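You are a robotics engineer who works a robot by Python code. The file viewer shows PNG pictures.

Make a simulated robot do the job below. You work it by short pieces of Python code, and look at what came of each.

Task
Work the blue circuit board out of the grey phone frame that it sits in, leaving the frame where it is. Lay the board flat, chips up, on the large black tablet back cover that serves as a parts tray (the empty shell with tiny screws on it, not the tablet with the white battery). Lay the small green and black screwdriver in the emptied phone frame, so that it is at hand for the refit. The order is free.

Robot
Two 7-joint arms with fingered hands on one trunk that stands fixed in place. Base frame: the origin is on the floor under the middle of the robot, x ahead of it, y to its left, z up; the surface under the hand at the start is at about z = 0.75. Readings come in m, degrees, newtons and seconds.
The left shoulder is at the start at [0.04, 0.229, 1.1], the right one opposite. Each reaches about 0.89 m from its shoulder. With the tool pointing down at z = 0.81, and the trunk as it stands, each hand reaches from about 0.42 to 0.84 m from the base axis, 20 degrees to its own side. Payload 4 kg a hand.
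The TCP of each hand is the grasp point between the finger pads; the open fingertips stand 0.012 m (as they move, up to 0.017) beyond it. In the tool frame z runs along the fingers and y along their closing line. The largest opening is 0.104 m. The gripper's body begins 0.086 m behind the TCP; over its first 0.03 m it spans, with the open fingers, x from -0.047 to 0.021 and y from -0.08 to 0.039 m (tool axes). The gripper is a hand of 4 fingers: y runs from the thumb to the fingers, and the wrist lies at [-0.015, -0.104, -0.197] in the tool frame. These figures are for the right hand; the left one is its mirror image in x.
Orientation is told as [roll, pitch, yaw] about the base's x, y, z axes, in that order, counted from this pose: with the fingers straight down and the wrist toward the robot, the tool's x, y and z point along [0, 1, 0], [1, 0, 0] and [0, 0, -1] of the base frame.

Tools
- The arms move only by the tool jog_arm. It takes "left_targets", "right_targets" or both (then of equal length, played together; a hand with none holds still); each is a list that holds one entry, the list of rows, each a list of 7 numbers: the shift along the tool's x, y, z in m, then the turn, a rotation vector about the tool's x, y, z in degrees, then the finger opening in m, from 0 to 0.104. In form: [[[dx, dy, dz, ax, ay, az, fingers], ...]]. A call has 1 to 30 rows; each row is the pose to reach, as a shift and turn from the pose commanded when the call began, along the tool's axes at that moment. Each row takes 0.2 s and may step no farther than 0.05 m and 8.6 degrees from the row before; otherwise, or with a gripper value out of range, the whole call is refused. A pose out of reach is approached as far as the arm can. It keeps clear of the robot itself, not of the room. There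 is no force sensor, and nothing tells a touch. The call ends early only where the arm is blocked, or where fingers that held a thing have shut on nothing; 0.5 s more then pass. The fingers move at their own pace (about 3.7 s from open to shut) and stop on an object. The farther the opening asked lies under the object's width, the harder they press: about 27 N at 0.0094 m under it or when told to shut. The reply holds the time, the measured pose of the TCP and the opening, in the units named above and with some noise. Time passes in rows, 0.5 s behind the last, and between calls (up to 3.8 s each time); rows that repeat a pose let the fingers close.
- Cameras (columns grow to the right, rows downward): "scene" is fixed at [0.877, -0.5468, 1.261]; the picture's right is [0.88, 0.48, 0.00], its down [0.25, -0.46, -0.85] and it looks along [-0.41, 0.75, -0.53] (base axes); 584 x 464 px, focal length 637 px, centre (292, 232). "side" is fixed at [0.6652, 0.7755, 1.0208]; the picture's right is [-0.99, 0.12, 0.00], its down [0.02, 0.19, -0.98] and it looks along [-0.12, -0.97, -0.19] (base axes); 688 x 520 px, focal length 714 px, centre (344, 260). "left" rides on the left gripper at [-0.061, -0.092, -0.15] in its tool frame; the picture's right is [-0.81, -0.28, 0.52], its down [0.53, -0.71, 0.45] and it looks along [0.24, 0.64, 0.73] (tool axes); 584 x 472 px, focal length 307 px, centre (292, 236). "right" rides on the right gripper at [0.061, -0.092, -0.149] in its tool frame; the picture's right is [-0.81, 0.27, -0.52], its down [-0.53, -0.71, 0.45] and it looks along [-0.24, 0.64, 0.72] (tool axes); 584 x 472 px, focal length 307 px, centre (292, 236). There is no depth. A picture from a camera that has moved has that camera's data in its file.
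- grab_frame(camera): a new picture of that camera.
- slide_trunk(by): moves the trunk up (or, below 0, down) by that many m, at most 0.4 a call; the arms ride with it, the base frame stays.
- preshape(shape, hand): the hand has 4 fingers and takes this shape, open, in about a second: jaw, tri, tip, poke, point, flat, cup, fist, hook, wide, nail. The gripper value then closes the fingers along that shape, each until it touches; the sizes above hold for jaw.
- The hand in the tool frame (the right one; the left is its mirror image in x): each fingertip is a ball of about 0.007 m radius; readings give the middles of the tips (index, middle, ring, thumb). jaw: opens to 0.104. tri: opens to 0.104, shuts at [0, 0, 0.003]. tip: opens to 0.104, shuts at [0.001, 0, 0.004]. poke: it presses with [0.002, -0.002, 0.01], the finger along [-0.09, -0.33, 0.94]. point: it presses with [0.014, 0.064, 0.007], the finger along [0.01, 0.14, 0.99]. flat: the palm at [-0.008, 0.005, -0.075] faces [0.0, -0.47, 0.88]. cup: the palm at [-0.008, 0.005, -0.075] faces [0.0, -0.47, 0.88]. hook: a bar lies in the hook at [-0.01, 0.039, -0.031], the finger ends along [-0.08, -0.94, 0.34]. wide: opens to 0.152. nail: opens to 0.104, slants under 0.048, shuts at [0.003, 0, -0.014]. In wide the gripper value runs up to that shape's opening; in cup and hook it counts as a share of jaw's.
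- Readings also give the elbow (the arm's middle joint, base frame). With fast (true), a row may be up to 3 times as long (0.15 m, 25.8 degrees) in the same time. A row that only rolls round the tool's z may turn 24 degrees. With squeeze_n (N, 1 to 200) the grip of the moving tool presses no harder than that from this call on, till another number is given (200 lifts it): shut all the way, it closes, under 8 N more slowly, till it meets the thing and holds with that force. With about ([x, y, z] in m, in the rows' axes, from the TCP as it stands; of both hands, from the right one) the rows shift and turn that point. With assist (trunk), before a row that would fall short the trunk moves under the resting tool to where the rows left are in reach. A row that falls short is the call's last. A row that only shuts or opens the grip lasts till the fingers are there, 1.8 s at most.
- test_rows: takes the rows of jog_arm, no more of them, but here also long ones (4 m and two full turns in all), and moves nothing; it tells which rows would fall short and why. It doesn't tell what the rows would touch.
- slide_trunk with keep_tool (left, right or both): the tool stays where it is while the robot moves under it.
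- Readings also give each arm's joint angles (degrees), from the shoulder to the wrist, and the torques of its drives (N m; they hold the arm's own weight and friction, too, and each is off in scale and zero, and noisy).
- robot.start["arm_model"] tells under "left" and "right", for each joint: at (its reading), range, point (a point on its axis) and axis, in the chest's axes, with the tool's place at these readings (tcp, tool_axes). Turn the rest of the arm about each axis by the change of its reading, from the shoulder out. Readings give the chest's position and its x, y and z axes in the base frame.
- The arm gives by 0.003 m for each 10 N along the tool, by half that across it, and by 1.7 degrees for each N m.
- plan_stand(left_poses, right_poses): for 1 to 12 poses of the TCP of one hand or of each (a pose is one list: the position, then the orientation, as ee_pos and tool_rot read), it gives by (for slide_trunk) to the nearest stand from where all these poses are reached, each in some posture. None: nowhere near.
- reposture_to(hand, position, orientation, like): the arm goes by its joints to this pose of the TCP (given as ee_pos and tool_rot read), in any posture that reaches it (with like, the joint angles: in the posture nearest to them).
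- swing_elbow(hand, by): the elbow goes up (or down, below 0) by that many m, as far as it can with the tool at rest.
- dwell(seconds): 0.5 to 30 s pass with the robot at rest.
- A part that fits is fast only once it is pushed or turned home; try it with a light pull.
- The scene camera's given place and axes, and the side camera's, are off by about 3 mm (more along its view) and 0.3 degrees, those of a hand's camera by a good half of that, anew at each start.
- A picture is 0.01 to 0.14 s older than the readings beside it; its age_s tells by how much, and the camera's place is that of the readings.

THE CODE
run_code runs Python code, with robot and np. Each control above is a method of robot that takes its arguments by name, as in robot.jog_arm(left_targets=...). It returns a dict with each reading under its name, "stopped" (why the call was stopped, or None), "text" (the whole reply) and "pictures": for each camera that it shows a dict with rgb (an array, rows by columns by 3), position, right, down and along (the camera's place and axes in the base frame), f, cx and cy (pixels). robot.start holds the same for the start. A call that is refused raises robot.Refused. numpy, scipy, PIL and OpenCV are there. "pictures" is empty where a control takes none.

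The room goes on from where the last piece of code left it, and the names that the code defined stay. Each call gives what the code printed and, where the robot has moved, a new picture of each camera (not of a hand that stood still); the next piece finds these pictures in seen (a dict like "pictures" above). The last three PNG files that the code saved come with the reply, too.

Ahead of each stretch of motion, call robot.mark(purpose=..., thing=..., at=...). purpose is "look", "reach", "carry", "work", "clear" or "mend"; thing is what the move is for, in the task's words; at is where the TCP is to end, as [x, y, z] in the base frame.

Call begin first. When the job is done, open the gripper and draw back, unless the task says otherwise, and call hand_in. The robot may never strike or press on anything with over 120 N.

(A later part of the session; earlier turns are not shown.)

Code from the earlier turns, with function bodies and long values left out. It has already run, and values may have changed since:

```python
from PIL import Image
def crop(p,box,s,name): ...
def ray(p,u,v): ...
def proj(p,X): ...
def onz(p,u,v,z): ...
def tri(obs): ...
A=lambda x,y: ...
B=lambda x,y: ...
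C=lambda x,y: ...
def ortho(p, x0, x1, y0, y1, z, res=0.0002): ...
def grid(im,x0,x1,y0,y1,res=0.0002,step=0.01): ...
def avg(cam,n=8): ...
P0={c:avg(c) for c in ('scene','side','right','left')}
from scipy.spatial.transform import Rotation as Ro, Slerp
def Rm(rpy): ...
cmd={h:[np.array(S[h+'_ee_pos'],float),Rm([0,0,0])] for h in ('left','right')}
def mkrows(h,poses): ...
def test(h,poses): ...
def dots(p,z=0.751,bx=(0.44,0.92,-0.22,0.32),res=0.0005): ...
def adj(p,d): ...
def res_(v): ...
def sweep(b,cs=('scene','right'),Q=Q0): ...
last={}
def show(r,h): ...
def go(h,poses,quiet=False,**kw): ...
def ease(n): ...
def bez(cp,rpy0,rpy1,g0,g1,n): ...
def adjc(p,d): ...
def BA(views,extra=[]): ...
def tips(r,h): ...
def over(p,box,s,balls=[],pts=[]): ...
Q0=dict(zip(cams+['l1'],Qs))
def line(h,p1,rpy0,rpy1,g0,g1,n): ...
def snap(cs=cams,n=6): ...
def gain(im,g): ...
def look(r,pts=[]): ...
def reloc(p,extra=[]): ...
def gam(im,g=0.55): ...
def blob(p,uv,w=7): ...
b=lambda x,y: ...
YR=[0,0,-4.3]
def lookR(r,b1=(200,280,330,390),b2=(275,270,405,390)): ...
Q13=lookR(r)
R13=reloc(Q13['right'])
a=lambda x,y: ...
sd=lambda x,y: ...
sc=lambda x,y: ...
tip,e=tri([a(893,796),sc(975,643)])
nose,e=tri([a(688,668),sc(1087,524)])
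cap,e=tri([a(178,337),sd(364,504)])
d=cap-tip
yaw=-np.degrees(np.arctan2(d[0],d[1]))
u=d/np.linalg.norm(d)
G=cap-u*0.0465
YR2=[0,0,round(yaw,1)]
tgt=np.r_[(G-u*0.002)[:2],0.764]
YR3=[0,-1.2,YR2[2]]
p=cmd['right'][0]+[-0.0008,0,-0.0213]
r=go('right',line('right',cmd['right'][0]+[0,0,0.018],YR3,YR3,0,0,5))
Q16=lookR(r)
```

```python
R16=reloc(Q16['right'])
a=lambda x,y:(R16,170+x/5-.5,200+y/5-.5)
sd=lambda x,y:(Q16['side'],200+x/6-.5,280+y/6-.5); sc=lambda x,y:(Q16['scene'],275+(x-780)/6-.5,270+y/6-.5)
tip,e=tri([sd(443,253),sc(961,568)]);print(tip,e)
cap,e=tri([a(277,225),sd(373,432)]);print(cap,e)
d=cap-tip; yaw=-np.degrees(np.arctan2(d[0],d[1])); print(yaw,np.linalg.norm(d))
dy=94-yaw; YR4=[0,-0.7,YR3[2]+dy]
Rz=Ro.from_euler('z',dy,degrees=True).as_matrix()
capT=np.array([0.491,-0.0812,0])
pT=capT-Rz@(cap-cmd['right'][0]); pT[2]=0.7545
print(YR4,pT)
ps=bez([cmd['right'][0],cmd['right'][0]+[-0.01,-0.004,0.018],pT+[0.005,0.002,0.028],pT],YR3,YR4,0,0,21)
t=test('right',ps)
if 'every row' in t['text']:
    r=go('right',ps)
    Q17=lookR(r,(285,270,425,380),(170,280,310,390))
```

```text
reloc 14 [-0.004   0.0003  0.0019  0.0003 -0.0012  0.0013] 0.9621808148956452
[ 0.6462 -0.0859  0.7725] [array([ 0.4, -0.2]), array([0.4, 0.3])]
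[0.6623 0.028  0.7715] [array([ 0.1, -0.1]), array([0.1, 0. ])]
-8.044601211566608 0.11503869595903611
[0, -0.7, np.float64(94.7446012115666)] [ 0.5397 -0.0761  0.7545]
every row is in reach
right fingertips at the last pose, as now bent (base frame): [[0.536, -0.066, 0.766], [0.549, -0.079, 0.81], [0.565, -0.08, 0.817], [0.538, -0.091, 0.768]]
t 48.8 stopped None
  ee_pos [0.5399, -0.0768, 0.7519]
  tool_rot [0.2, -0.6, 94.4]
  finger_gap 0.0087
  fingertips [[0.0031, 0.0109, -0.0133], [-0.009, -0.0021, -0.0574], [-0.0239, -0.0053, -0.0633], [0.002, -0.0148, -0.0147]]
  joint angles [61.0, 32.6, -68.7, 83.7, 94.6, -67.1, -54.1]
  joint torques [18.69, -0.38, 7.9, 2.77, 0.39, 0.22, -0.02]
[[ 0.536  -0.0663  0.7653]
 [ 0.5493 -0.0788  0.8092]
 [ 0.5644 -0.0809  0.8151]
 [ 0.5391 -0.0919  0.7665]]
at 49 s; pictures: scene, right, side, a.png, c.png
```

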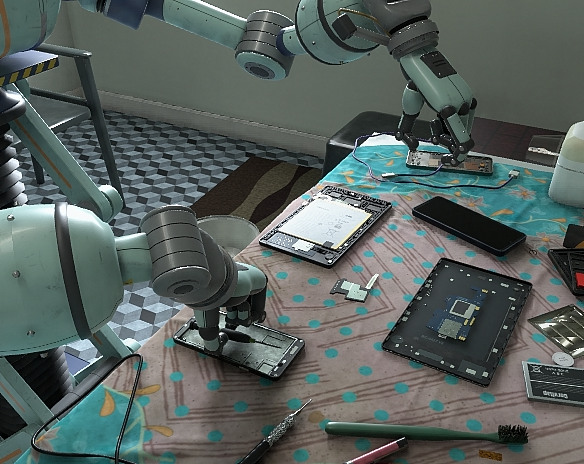

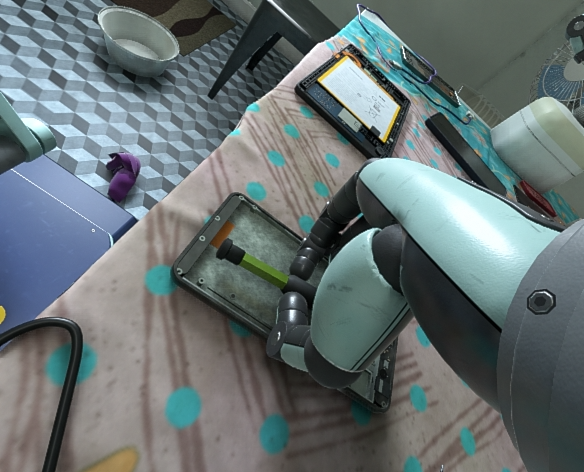

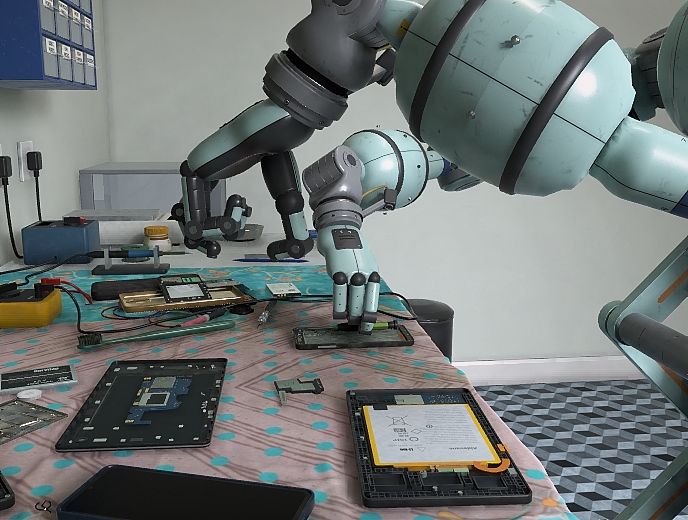

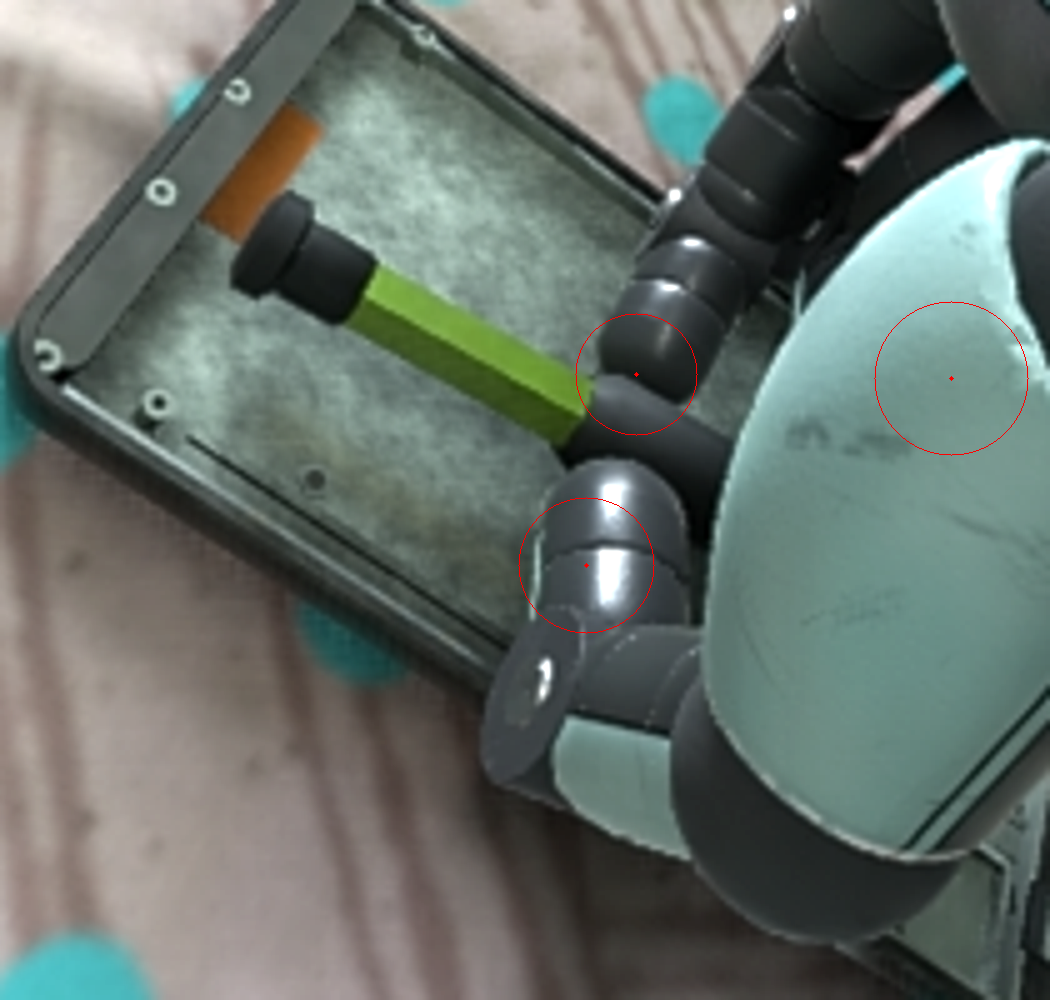

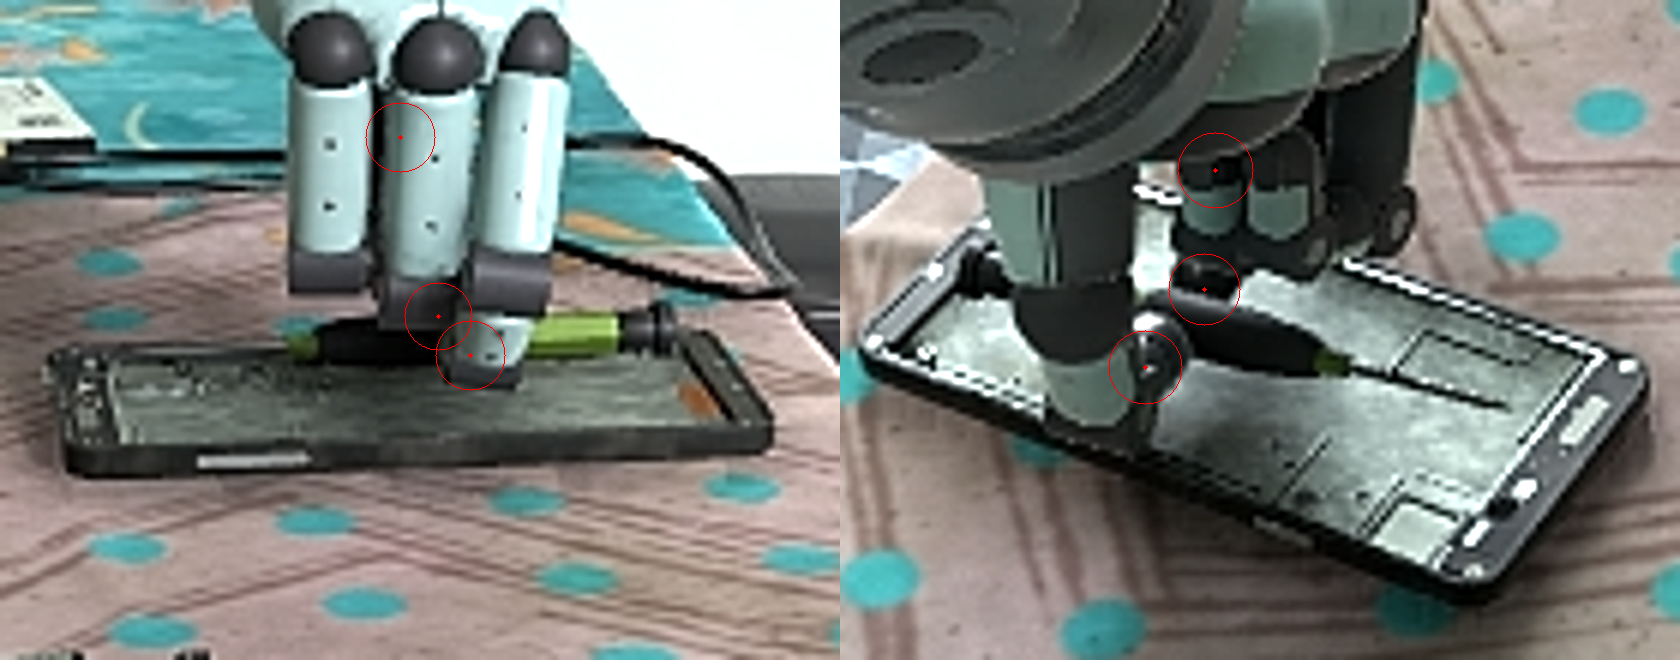

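```python
R17=reloc(Q17['right'])
a=lambda x,y:(R17,170+x/5-.5,200+y/5-.5)
sd=lambda x,y:(Q17['side'],285+x/6-.5,270+y/6-.5); sc=lambda x,y:(Q17['scene'],170+(x-840)/6-.5,280+y/6-.5)
print('cap',tri([a(271,245),sd(665,330),sc(972,266)]))
print('nose',tri([sd(304,347),sc(1331,363)]))
print('ring',tri([a(161,191),sc(933,270)]))
print('tip',onz(*sc(1508,408),0.765))
```

```text
reloc 11 [-0.001   0.0009  0.0022 -0.002  -0.0005  0.0005] 0.803907089793517
cap (array([ 0.4919, -0.0822,  0.7652]), [array([-1. , -0.7]), array([-0. , -0.3]), array([0.5, 0.3])])
nose (array([ 0.57  , -0.0737,  0.7661]), [array([ 0.1, -0. ]), array([0.1, 0.1])])
ring (array([ 0.4799, -0.0807,  0.759 ]), [array([-0.3,  0.2]), array([ 0.1, -0.1])])
tip [ 0.6056 -0.0676  0.765 ]
at 49 s; pictures: none, as the robot has not moved
```

```python
p=cmd['right'][0]+[-0.0005,0.0003,-0.0043]
r=go('right',line('right',p,YR4,YR4,0,0,3))
robot.mark(purpose='clear',thing='green and black screwdriver',at=[0.53,-0.2,0.92])
r=go('right',[(p,YR4,0.019)])
Q18=lookR(r,(285,270,425,380),(170,280,310,390))
```

```text
t 49.6 stopped None
  ee_pos [0.5391, -0.0753, 0.7483]
  tool_rot [0.2, -0.6, 94.4]
  finger_gap 0.0087
  fingertips [[0.0031, 0.0109, -0.0133], [-0.009, -0.0021, -0.0574], [-0.0239, -0.0053, -0.0633], [0.002, -0.0148, -0.0147]]
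  joint angles [60.5, 32.4, -68.9, 83.6, 94.3, -66.7, -54.3]
  joint torques [18.25, -0.07, 7.97, 2.34, 0.43, 0.19, -0.08]
t 50.9 stopped None
  ee_pos [0.5396, -0.0761, 0.7484]
  tool_rot [0.2, -0.5, 94.4]
  finger_gap 0.0187
  fingertips [[0.0023, 0.0171, -0.0127], [-0.0086, -0.0039, -0.0531], [-0.0253, -0.0067, -0.0605], [0.0021, -0.0185, -0.0153]]
  joint angles [60.6, 32.4, -68.9, 83.6, 94.3, -66.7, -54.2]
  joint torques [18.12, 0.29, 7.83, 2.31, 0.44, 0.13, -0.08]
[[ 0.536  -0.0593  0.7613]
 [ 0.5487 -0.0798  0.8014]
 [ 0.5656 -0.0813  0.8088]
 [ 0.539  -0.0948  0.7635]]
at 51 s; pictures: scene, right, side, a.png, c.png
```

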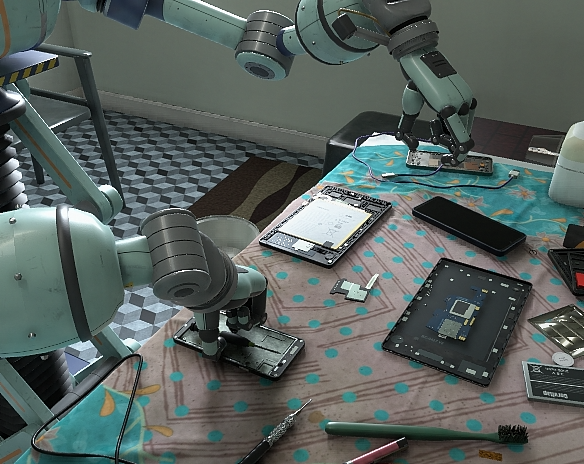

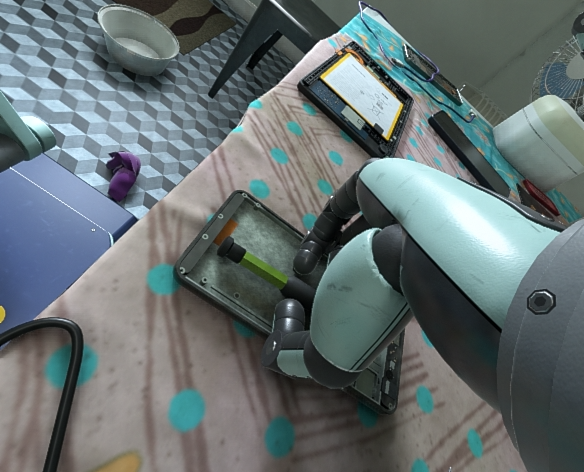

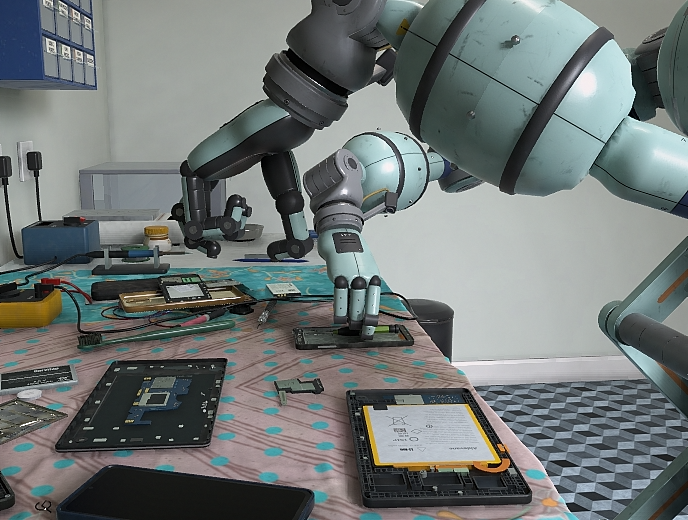

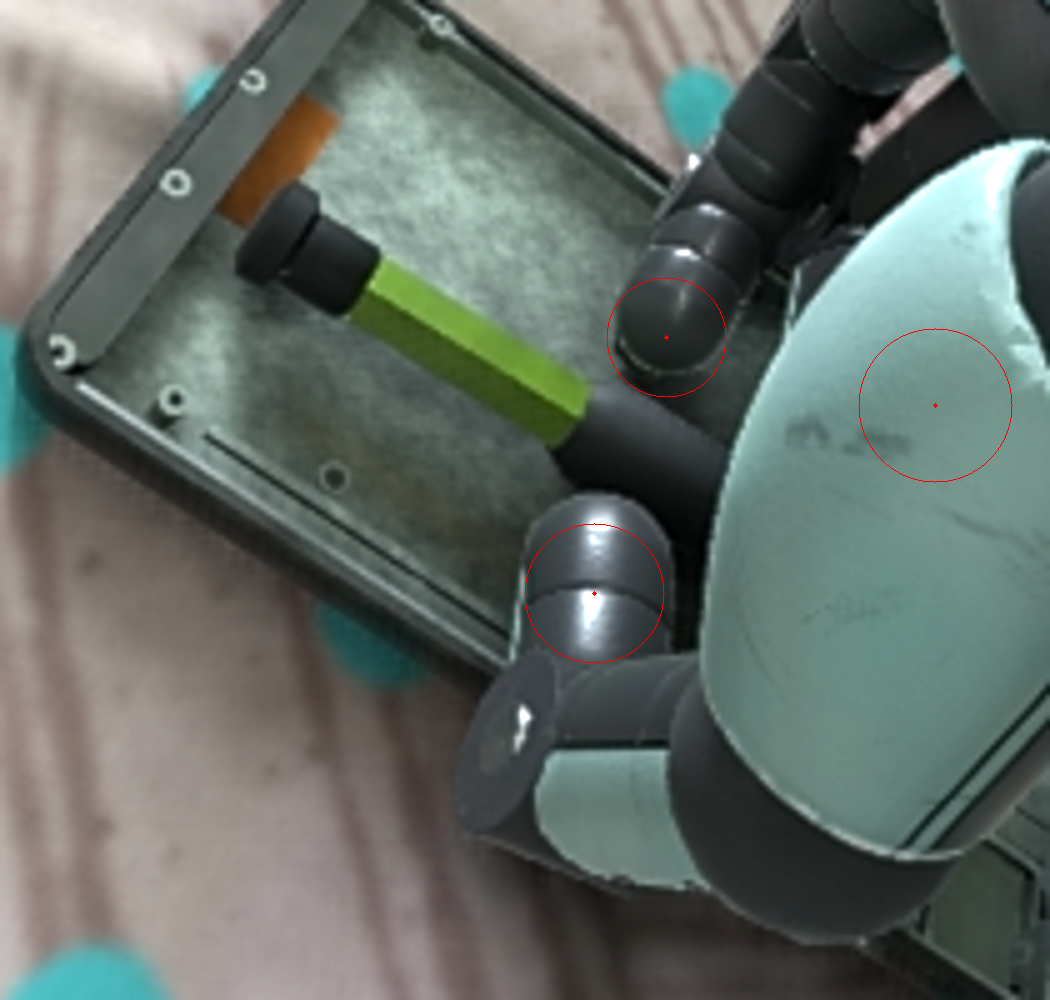

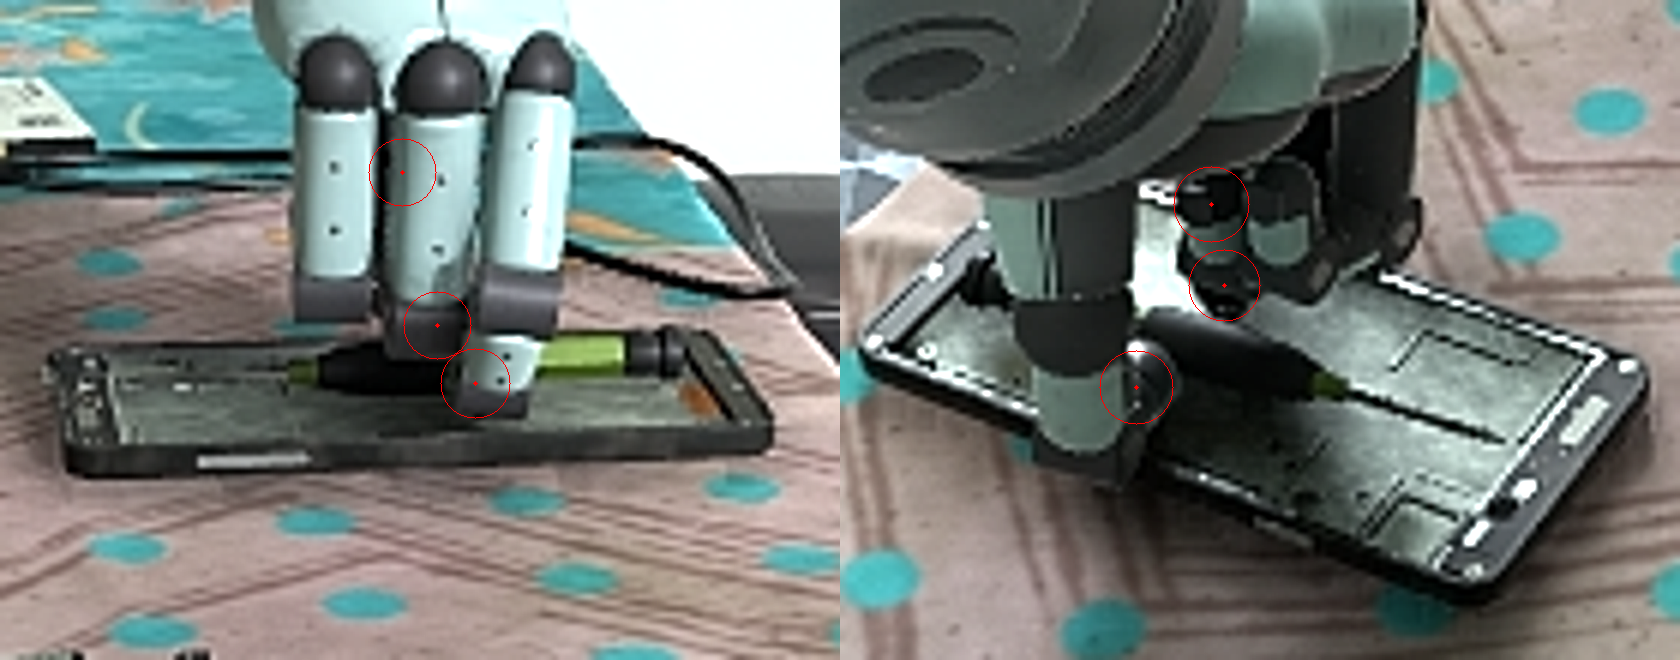

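```python
p=cmd['right'][0].copy(); YR5=[0,0,25]; pe=[0.50,-0.19,0.96]
robot.mark(purpose='clear',thing='green and black screwdriver',at=pe)
ps=bez([p,p+[0,0,0.05],p+[0,0,0.13],pe],YR4,YR5,0,0,18)
sm=lambda s:s*s*(3-2*s)
ps=[(q,np.array(YR4)+(np.array(YR5)-YR4)*sm(np.clip((i+1-3)/15,0,1)),0.019 if i<3 else min(0.07,0.019+0.006*(i-2))) for i,(q,_,_) in enumerate(ps)]
r=go('right',ps)
Q19=snap()
bx=(0.46,0.64,-0.125,-0.015)
Image.fromarray(np.hstack([grid(ortho(q,*bx,0.759),*bx) for q in (Q0['scene'],Q19['scene'],reloc(Q19['right']))])).save('a.png')
df=np.abs(Q19['scene']['rgb'].astype(int)-P0['scene']['rgb']).astype(np.uint8)
Image.fromarray(gain(df,2)).resize((1168,928)).save('b.png')
crop(Q19['side'],(40,305,430,460),4,'c.png')
```

```text
t 55.0 stopped None
  ee_pos [0.4983, -0.1896, 0.9592]
  tool_rot [0.1, -0.1, 25.2]
  finger_gap 0.0706
  fingertips [[0.0007, 0.0421, 0.0029], [-0.0085, -0.0039, -0.0482], [-0.0253, -0.0069, -0.0557], [-0.0001, -0.0428, 0.0017]]
  joint angles [76.0, 58.3, -61.5, 124.9, 69.4, -78.3, 38.7]
  joint torques [13.97, 0.28, 7.87, -0.97, -0.34, 0.26, -0.11]
reloc 48 [-0.0008 -0.     -0.     -0.0012 -0.001  -0.    ] 0.3976399078857455
at 55 s; pictures: scene, right, side, a.png, b.png, c.png
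```

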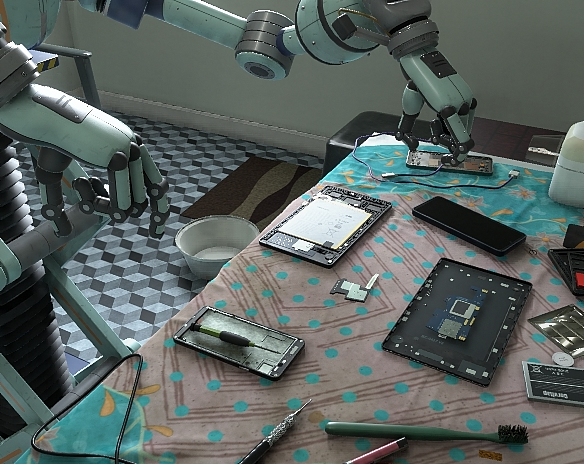

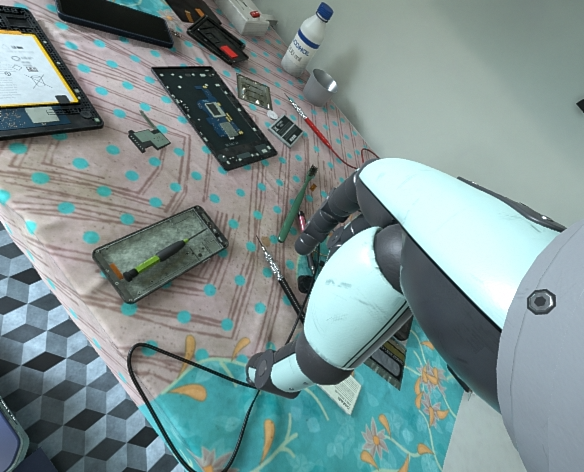

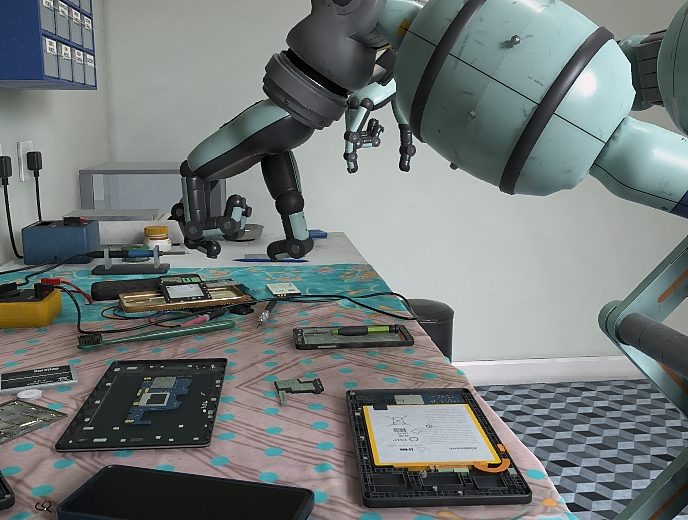

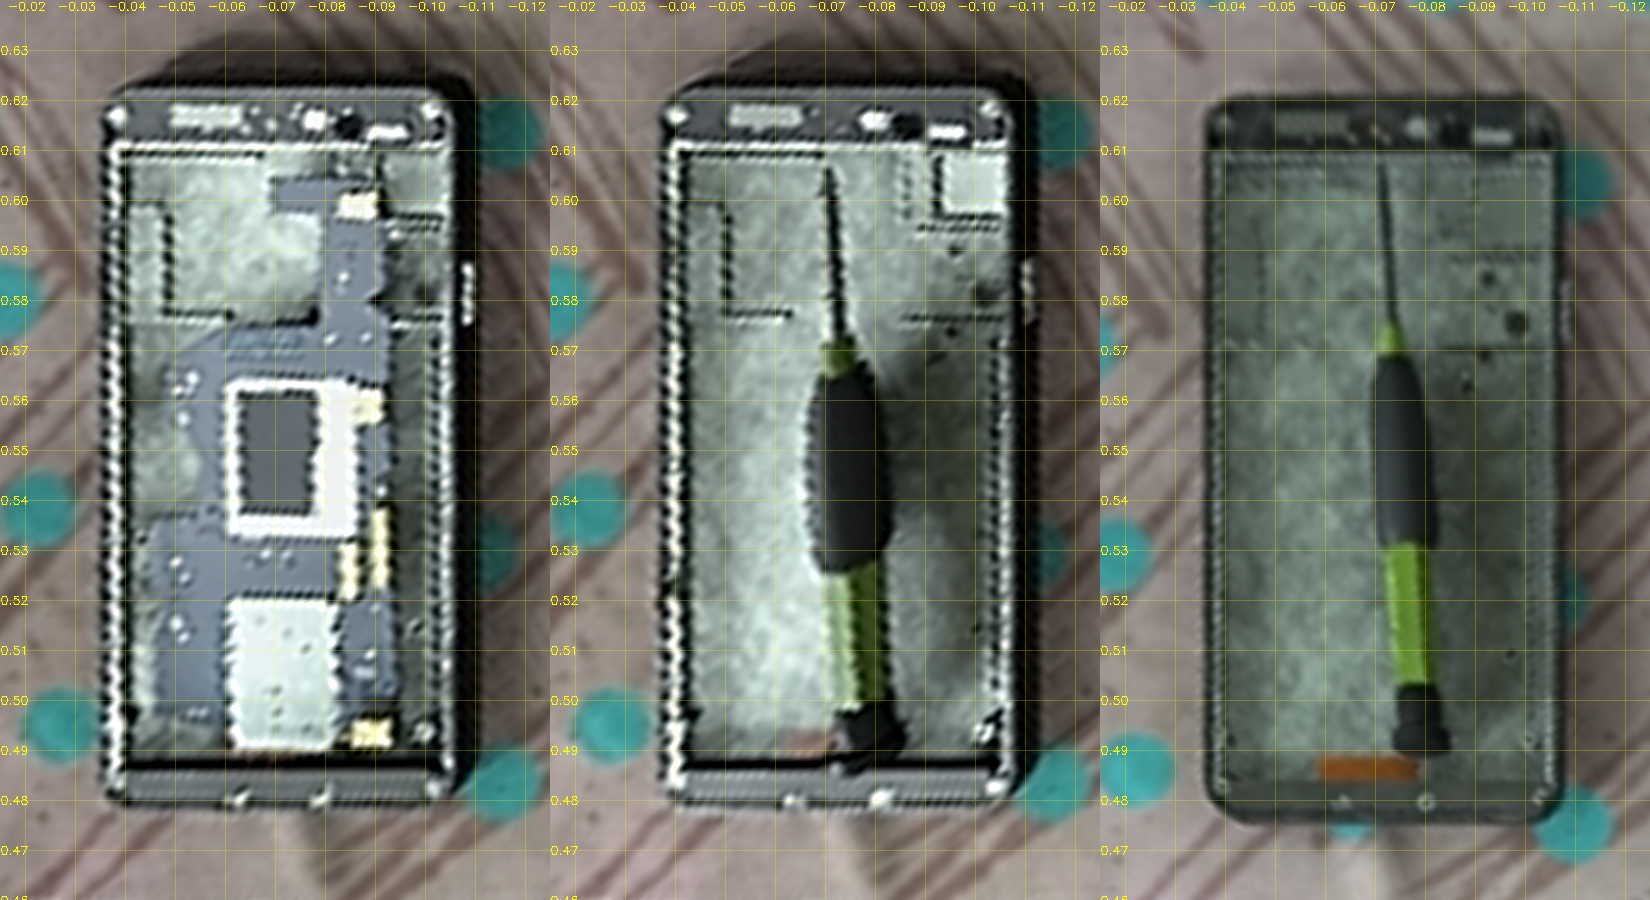

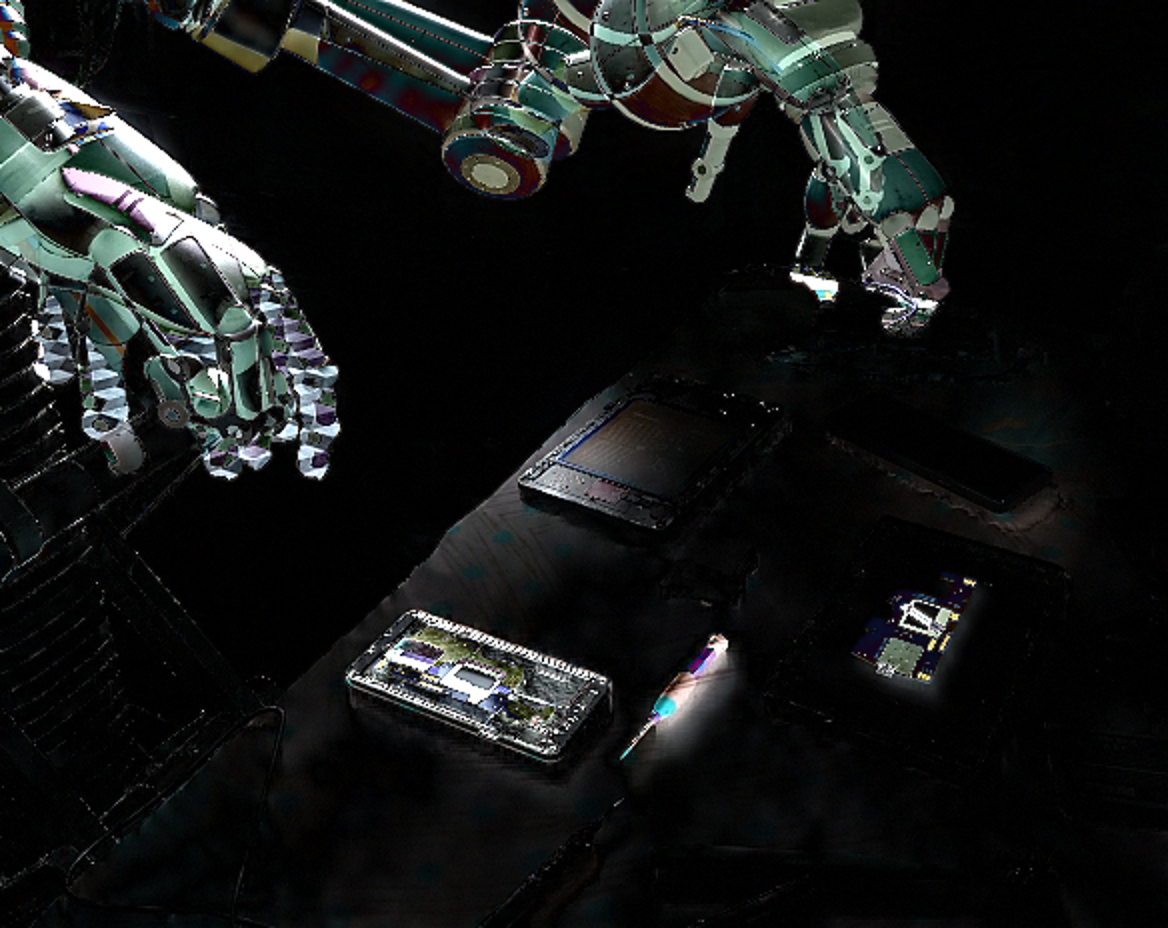

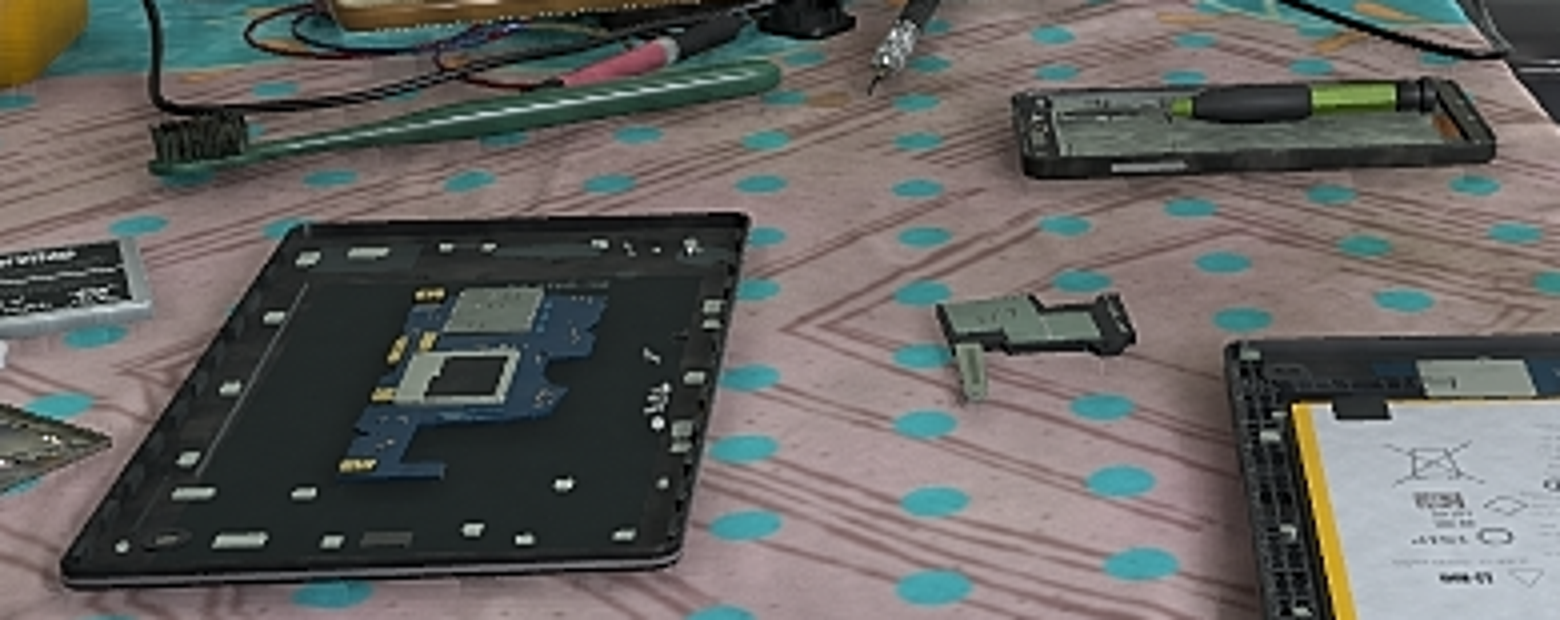

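Request:
hand_in()

```text
Handed in.
```

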